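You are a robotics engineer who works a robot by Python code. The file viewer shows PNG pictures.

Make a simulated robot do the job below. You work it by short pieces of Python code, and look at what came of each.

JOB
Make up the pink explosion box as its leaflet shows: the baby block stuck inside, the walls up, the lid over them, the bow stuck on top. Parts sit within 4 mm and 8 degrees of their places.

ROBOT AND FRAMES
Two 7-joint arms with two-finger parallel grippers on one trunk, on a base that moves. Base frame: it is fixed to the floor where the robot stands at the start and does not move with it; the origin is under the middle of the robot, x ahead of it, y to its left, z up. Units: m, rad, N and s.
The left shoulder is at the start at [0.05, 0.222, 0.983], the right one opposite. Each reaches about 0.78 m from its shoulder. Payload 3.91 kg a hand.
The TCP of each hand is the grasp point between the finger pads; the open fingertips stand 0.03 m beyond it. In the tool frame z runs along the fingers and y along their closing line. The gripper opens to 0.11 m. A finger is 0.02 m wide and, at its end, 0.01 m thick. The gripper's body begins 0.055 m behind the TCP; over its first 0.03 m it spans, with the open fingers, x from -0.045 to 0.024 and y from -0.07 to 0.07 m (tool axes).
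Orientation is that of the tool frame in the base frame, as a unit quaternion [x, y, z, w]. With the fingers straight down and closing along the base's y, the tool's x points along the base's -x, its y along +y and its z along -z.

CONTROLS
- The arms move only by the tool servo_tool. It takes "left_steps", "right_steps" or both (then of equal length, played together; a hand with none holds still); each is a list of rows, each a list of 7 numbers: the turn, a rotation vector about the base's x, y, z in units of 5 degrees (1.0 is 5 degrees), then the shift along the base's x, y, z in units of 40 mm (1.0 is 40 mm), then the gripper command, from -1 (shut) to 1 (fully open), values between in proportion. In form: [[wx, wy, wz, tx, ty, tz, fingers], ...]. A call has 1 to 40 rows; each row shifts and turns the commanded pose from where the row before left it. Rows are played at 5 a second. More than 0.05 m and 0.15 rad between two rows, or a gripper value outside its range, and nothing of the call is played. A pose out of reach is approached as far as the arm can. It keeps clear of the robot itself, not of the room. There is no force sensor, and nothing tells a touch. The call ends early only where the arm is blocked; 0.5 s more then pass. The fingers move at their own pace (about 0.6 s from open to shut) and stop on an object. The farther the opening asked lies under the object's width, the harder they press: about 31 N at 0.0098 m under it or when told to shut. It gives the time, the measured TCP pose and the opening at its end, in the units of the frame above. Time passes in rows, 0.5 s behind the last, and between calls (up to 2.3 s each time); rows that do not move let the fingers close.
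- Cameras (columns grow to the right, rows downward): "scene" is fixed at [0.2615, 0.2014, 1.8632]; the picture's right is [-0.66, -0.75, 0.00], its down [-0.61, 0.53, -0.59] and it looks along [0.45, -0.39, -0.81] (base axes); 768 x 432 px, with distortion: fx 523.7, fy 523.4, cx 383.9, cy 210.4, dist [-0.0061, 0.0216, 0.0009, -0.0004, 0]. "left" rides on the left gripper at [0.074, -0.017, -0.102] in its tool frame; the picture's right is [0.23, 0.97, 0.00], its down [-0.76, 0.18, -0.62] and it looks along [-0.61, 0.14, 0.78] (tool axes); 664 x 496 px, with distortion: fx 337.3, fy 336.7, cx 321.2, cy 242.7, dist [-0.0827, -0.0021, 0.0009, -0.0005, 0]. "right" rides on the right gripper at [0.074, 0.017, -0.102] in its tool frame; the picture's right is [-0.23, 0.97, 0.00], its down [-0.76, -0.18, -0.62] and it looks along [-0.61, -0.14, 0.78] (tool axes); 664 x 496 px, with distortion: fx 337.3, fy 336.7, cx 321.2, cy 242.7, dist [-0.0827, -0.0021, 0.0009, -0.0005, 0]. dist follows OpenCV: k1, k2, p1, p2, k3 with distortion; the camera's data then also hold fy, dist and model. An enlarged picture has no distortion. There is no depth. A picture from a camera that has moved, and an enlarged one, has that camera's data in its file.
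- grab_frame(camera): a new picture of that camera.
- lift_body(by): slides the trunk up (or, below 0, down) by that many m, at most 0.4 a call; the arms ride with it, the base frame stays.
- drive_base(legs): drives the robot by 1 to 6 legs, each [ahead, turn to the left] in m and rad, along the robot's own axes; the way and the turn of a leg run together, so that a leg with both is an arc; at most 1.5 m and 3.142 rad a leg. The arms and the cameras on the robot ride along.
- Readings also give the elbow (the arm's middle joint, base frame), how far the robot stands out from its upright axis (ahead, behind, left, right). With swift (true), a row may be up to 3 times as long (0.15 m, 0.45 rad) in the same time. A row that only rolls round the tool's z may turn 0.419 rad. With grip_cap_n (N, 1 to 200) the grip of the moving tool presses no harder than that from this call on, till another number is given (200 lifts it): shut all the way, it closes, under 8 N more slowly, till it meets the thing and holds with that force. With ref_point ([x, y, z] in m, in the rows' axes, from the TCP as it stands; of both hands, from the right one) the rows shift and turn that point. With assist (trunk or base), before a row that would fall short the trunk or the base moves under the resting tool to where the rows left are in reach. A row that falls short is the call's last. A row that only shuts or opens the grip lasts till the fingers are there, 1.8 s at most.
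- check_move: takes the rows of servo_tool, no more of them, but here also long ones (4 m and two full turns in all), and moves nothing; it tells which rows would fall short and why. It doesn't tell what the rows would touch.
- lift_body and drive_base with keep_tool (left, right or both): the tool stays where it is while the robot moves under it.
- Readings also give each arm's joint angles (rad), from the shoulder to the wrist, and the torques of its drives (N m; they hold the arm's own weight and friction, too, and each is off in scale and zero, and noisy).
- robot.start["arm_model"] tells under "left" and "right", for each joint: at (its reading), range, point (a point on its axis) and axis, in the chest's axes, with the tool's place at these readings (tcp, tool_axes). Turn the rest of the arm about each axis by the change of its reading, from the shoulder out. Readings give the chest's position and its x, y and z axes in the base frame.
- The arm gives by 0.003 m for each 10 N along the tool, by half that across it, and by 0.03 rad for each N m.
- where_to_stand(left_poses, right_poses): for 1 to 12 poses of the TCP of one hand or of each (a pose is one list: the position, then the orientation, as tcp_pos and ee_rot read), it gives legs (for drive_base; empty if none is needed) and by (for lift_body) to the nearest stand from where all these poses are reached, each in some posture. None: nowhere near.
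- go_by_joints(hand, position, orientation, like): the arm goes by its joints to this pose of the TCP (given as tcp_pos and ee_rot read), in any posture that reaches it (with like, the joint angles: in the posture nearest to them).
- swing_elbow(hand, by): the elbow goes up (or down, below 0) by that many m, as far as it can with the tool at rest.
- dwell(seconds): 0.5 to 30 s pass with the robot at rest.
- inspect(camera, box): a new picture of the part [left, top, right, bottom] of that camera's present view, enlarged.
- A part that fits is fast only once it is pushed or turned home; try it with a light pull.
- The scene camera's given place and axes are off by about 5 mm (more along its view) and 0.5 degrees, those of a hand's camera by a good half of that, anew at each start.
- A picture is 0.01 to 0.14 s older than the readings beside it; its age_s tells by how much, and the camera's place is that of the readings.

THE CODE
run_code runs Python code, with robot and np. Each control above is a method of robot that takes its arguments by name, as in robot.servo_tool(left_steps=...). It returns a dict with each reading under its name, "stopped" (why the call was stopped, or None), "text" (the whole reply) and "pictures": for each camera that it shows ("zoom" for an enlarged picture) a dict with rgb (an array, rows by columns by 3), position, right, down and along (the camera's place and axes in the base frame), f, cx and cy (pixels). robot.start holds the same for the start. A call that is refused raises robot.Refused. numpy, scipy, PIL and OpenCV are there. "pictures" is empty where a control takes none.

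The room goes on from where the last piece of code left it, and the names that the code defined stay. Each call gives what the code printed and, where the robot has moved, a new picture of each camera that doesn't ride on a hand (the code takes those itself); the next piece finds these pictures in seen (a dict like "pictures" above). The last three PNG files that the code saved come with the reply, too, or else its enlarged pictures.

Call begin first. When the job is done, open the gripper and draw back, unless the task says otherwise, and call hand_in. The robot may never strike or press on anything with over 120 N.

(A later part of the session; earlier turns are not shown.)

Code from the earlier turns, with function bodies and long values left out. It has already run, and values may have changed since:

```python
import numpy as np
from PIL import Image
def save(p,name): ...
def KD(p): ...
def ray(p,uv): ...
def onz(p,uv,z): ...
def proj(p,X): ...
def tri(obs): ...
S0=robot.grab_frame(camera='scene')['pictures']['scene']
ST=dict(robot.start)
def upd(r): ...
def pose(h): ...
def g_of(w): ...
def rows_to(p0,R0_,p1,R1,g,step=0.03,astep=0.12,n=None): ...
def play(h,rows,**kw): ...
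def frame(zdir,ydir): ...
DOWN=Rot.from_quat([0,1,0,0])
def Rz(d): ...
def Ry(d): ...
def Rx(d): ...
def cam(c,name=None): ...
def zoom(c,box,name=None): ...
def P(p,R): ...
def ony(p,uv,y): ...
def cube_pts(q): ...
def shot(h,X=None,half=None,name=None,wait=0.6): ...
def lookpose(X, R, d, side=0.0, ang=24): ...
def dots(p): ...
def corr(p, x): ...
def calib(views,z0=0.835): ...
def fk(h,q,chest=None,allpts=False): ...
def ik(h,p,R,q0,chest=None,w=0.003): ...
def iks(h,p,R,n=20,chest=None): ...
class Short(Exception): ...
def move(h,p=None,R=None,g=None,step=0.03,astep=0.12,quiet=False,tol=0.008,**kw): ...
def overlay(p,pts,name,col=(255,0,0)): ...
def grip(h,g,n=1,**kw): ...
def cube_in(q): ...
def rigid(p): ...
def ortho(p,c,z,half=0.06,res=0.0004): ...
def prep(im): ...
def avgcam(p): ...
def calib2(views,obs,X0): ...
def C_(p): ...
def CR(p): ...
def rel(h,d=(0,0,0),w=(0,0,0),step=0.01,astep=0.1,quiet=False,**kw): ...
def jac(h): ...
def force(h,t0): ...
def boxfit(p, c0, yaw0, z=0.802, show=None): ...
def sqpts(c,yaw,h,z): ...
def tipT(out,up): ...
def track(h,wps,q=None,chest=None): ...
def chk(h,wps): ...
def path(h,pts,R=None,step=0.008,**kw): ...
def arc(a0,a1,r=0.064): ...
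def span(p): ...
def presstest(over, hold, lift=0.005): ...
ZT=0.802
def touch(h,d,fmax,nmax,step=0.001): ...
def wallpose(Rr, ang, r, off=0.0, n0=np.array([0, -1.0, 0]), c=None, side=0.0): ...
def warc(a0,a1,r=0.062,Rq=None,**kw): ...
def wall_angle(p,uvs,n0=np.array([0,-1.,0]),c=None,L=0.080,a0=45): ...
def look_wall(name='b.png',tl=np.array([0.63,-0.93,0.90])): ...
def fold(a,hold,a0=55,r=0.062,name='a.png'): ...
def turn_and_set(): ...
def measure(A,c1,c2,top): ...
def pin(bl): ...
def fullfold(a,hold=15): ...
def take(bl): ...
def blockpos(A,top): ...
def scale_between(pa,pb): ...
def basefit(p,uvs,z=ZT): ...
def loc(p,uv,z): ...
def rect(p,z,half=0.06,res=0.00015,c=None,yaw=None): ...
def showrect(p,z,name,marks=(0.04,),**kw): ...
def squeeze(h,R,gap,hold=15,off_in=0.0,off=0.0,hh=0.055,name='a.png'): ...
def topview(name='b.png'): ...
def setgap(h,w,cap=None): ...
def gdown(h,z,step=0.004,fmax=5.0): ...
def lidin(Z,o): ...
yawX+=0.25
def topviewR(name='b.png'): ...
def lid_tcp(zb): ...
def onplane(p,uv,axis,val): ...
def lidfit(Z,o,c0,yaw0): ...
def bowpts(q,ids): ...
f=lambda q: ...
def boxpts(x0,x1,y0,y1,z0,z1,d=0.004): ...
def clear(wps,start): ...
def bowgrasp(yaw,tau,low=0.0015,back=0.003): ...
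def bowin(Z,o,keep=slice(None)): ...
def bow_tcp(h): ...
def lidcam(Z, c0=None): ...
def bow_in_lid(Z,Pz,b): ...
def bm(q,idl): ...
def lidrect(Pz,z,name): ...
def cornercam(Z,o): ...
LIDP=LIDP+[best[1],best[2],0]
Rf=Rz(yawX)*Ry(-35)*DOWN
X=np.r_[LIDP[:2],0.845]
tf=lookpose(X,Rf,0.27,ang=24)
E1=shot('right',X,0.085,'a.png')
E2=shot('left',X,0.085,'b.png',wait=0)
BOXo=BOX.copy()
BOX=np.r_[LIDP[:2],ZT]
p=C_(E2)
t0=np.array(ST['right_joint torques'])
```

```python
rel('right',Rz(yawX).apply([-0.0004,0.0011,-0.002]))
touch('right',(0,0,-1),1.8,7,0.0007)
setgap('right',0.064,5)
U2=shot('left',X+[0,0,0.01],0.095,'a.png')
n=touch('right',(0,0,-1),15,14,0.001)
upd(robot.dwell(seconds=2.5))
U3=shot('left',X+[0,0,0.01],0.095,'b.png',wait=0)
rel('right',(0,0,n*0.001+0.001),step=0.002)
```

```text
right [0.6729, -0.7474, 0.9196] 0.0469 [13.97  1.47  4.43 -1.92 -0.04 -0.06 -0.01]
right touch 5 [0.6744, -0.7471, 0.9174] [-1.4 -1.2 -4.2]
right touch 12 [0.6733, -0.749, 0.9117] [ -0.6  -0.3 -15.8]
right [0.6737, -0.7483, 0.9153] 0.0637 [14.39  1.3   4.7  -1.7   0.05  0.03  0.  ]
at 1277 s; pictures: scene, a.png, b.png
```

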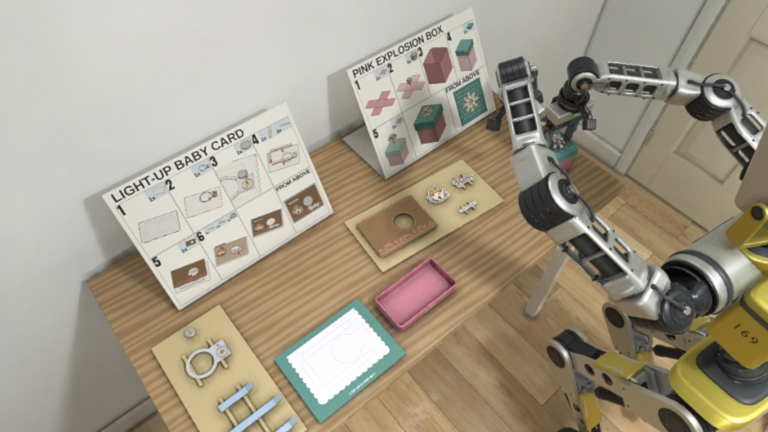

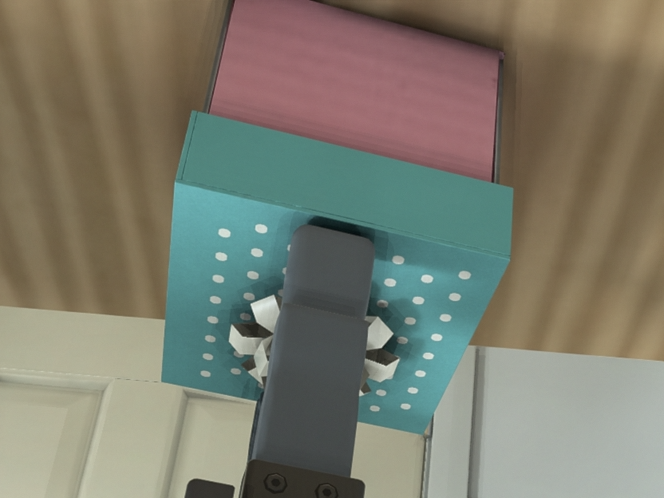

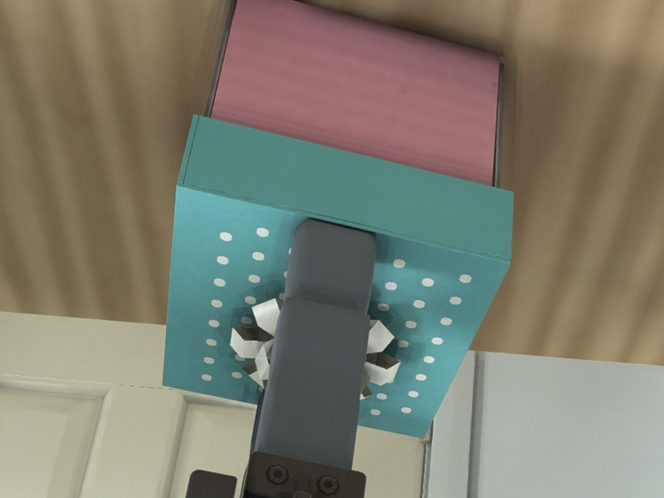

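```python
rel('right',(0,0,0.0012))
grip('right',-1,6,grip_cap_n=5)
U0=shot('left',X+[0,0,0.0],0.095,'a.png')
for i in range(3): rel('right',(0,0,0.001),quiet=True)
U1=shot('left',X+[0,0,0.0],0.095,'b.png');print(ST['right_tcp_pos'])
```

```text
right [0.6729, -0.7491, 0.9174] 0.0637 [14.46  1.35  4.69 -1.73  0.08  0.05 -0.02]
right gap 0.0469 [0.6728, -0.749, 0.9178]
[0.6745, -0.7491, 0.9216]
at 1283 s; pictures: scene, a.png, b.png
```

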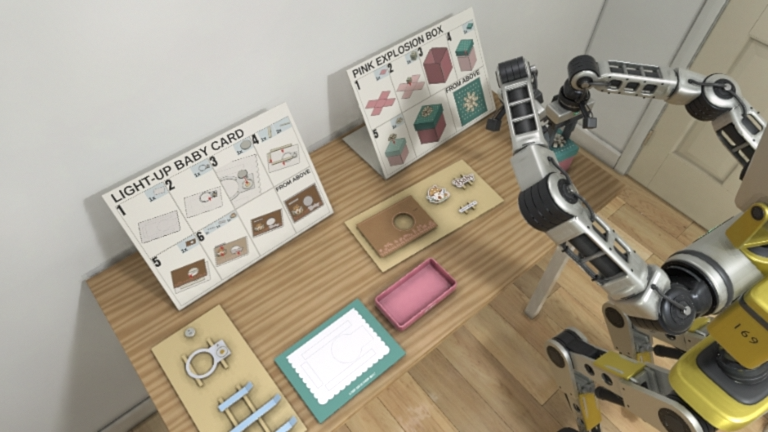

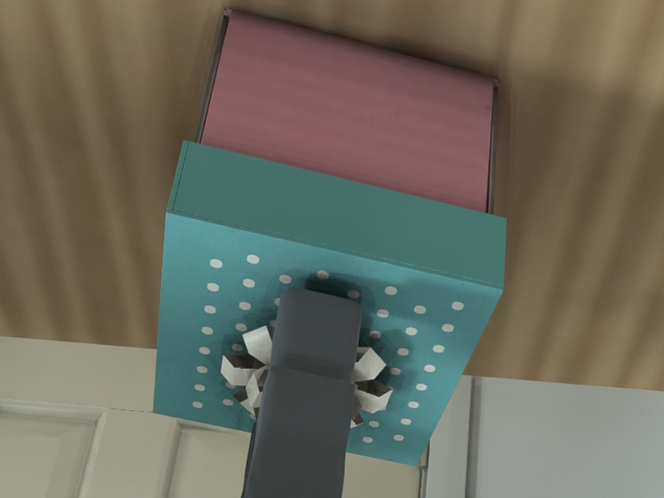

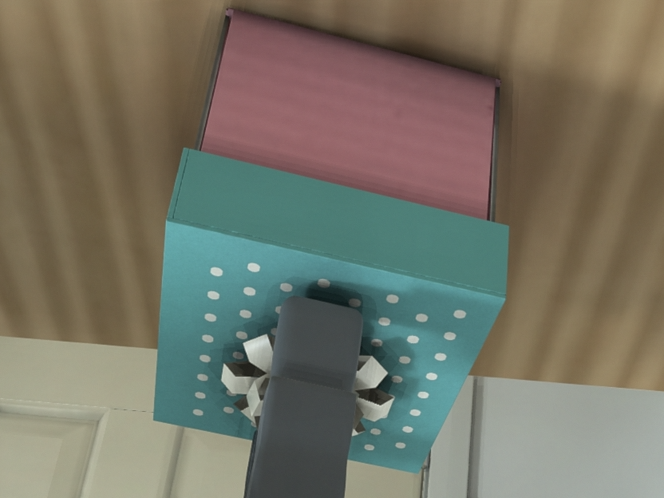

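```python
rel('right',(0,0,-0.002))
touch('right',(0,0,-1),1.2,4,0.0006)
setgap('right',0.066,5)
rel('right',(0,0,0.055),step=0.008)
setgap('right',0.11,30)
W3=shot('right',LIDP,0.075,'a.png')
move('right',[0.60,-0.735,0.98],Rf,quiet=True)
move('right',tf,Rf,step=0.015)
E1=shot('right',X-[0.02,0,0.01],0.10,'b.png');E2=shot('left',X-[0,0,0.005],0.10,'c.png',wait=0)
```

```text
right [0.6744, -0.7478, 0.918] 0.0469 [13.89  2.22  4.4  -1.31 -0.03 -0.1   0.08]
right touch 3 [0.6741, -0.7479, 0.9179] [ 0.1 -0.1 -1.8]
right [0.6752, -0.7489, 0.9711] 0.0659 [14.64  1.76  4.03 -1.82  0.07  0.06 -0.02]
right at [ 0.5652 -0.7248  0.943 ] err [-0.1  0.5  0. ] ang 0.16 gap 0.1098
at 1292 s; pictures: scene, a.png, b.png, c.png
```

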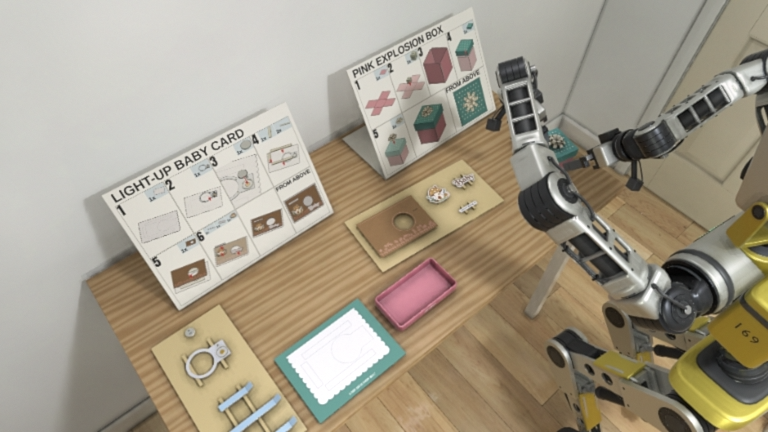

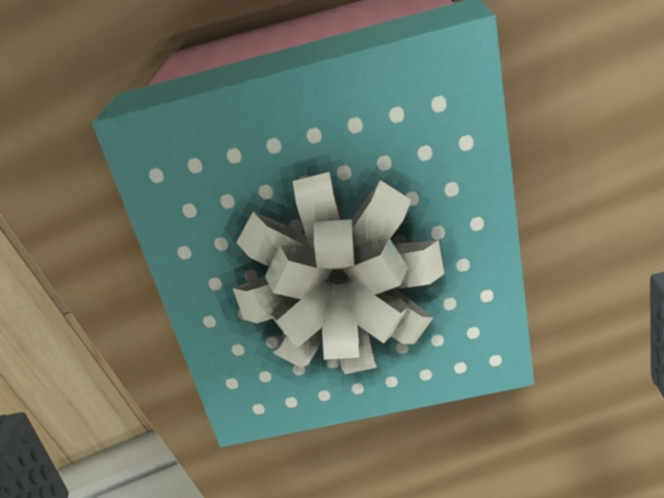

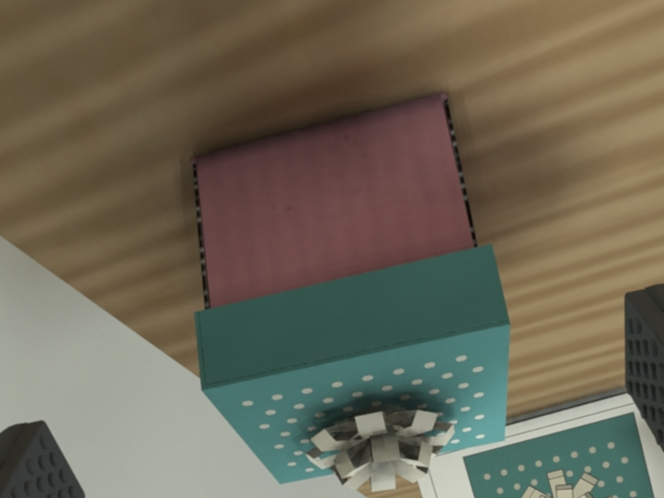

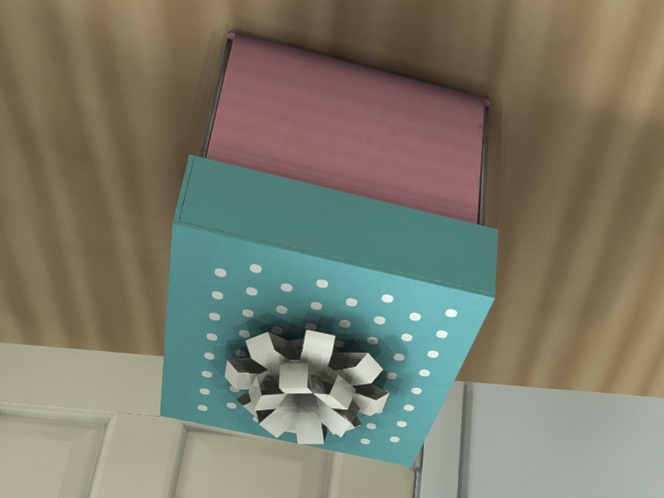

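```python
p=C_(E1)
print('front lid',[onplane(p,uv,0,-0.0433).round(1) for uv in [(195,313),(492,245),(202,390),(510,323)]],'base',[onplane(p,uv,0,-0.04).round(1) for uv in [(192,158),(447,94)]])
p=C_(E2)
print('side lid',[onplane(p,uv,1,0.0433).round(1) for uv in [(189,155),(498,229),(173,222),(495,297)]],'base',[onplane(p,uv,1,0.04).round(1) for uv in [(228,32),(491,100)]])
P3=cornercam(W3,[(94,123),(496,15),(535,384),(220,447)]);lidrect(P3,0.0065,'b.png')
move('right',[0.52,-0.92,1.03],Rz(-10)*Ry(-15)*DOWN,quiet=True)
move('left',[0.60,-0.48,1.05],Rz(240)*DOWN,quiet=True)
r=upd(robot.drive_base(legs=[[-0.15,0]]));print(r['robot x, y, heading'],r['left_finger_gap'],r['right_finger_gap'])
upd(robot.dwell(seconds=5))
S1=cam('scene')
a=np.asarray(S0['rgb']).astype(np.uint8);b=np.asarray(S1['rgb']).astype(np.uint8)
Image.fromarray(np.vstack([a,b,np.clip(np.abs(a.astype(int)-b)*2,0,255).astype(np.uint8)])).save('a.png')
zoom('scene',[505,115,601,190],'c.png');None
```

```text
front lid [array([-43.3, -42.3,  55.5]), array([-43.3,  43.4,  55.3]), array([-43.3, -42.3,  80.3]), array([-43.3,  43.6,  79.8])] base [array([-40., -40.,  -2.]), array([-40. ,  40.7,  -1.5])]
side lid [array([-43.7,  43.3,  55.9]), array([42.9, 43.3, 55.8]), array([-43.5,  43.3,  80.6]), array([43. , 43.3, 80.9])] base [array([-41.8,  40. ,  -1.1]), array([39.8, 40. , -1.2])]
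[-1.4351  0.4276 -1.9235] [0.0693 0.001  0.1522] 0.4272407706755558
[0.0144, -0.6602, -0.162] 0.1099 0.1098
at 1303 s; pictures: scene, b.png, a.png, c.png
```

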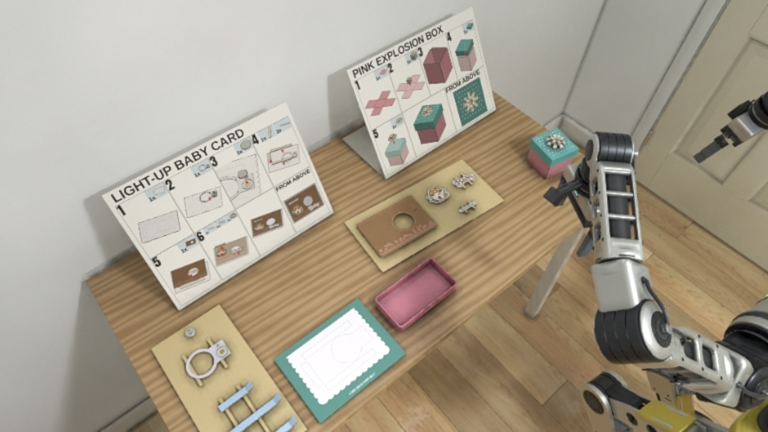

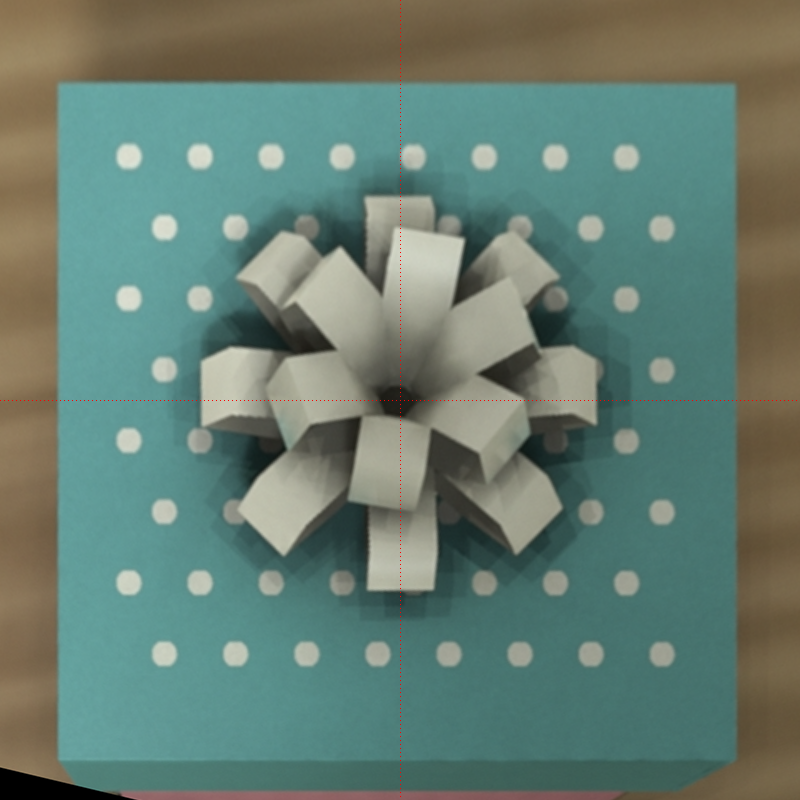

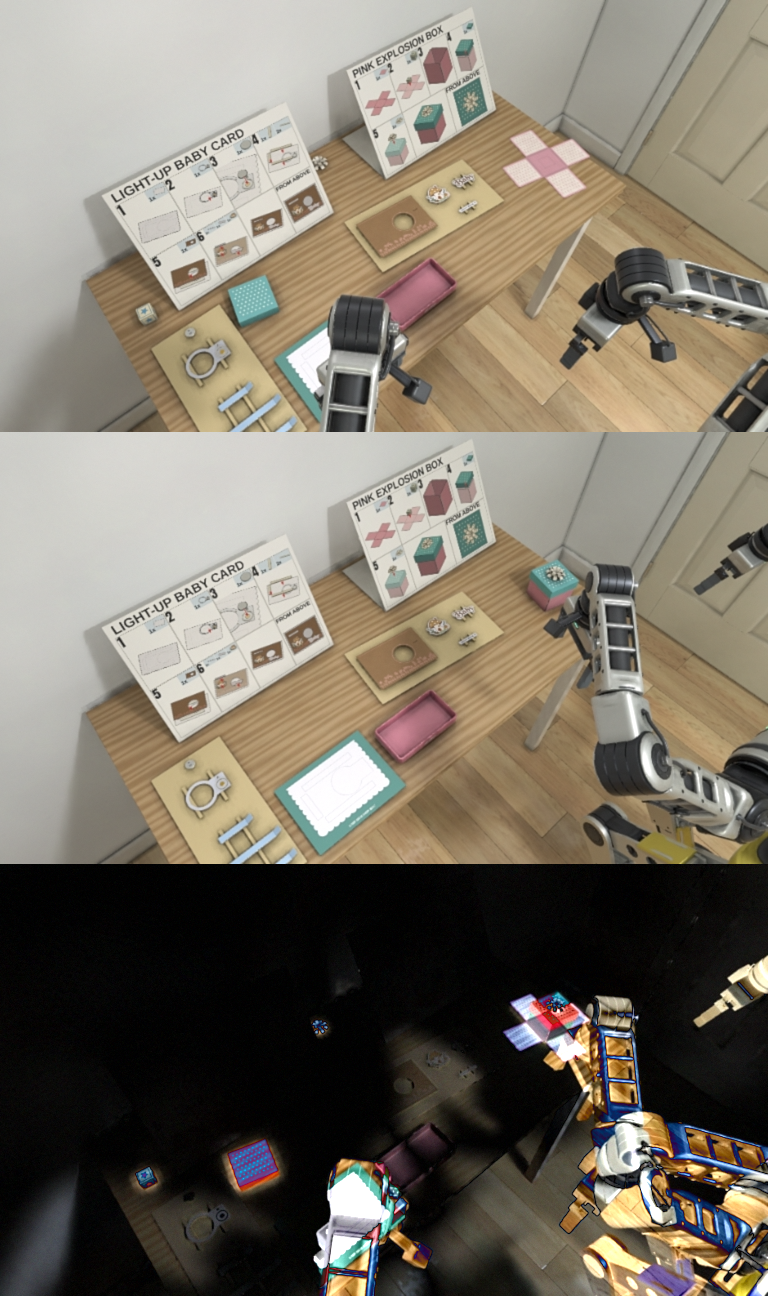

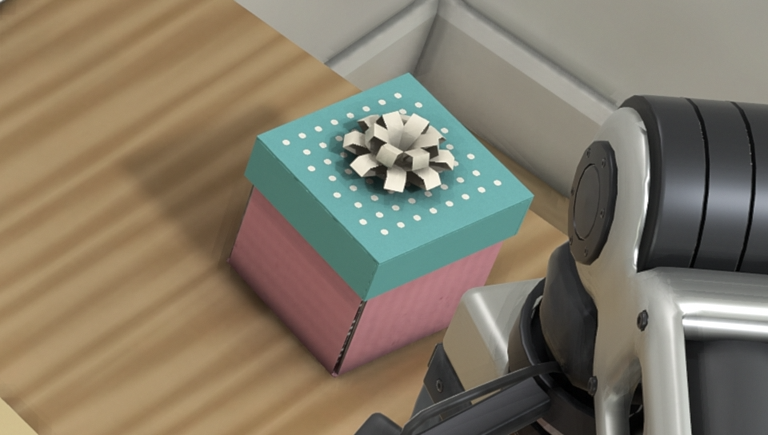

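Request:
hand_in()

```text
Handed in.
```

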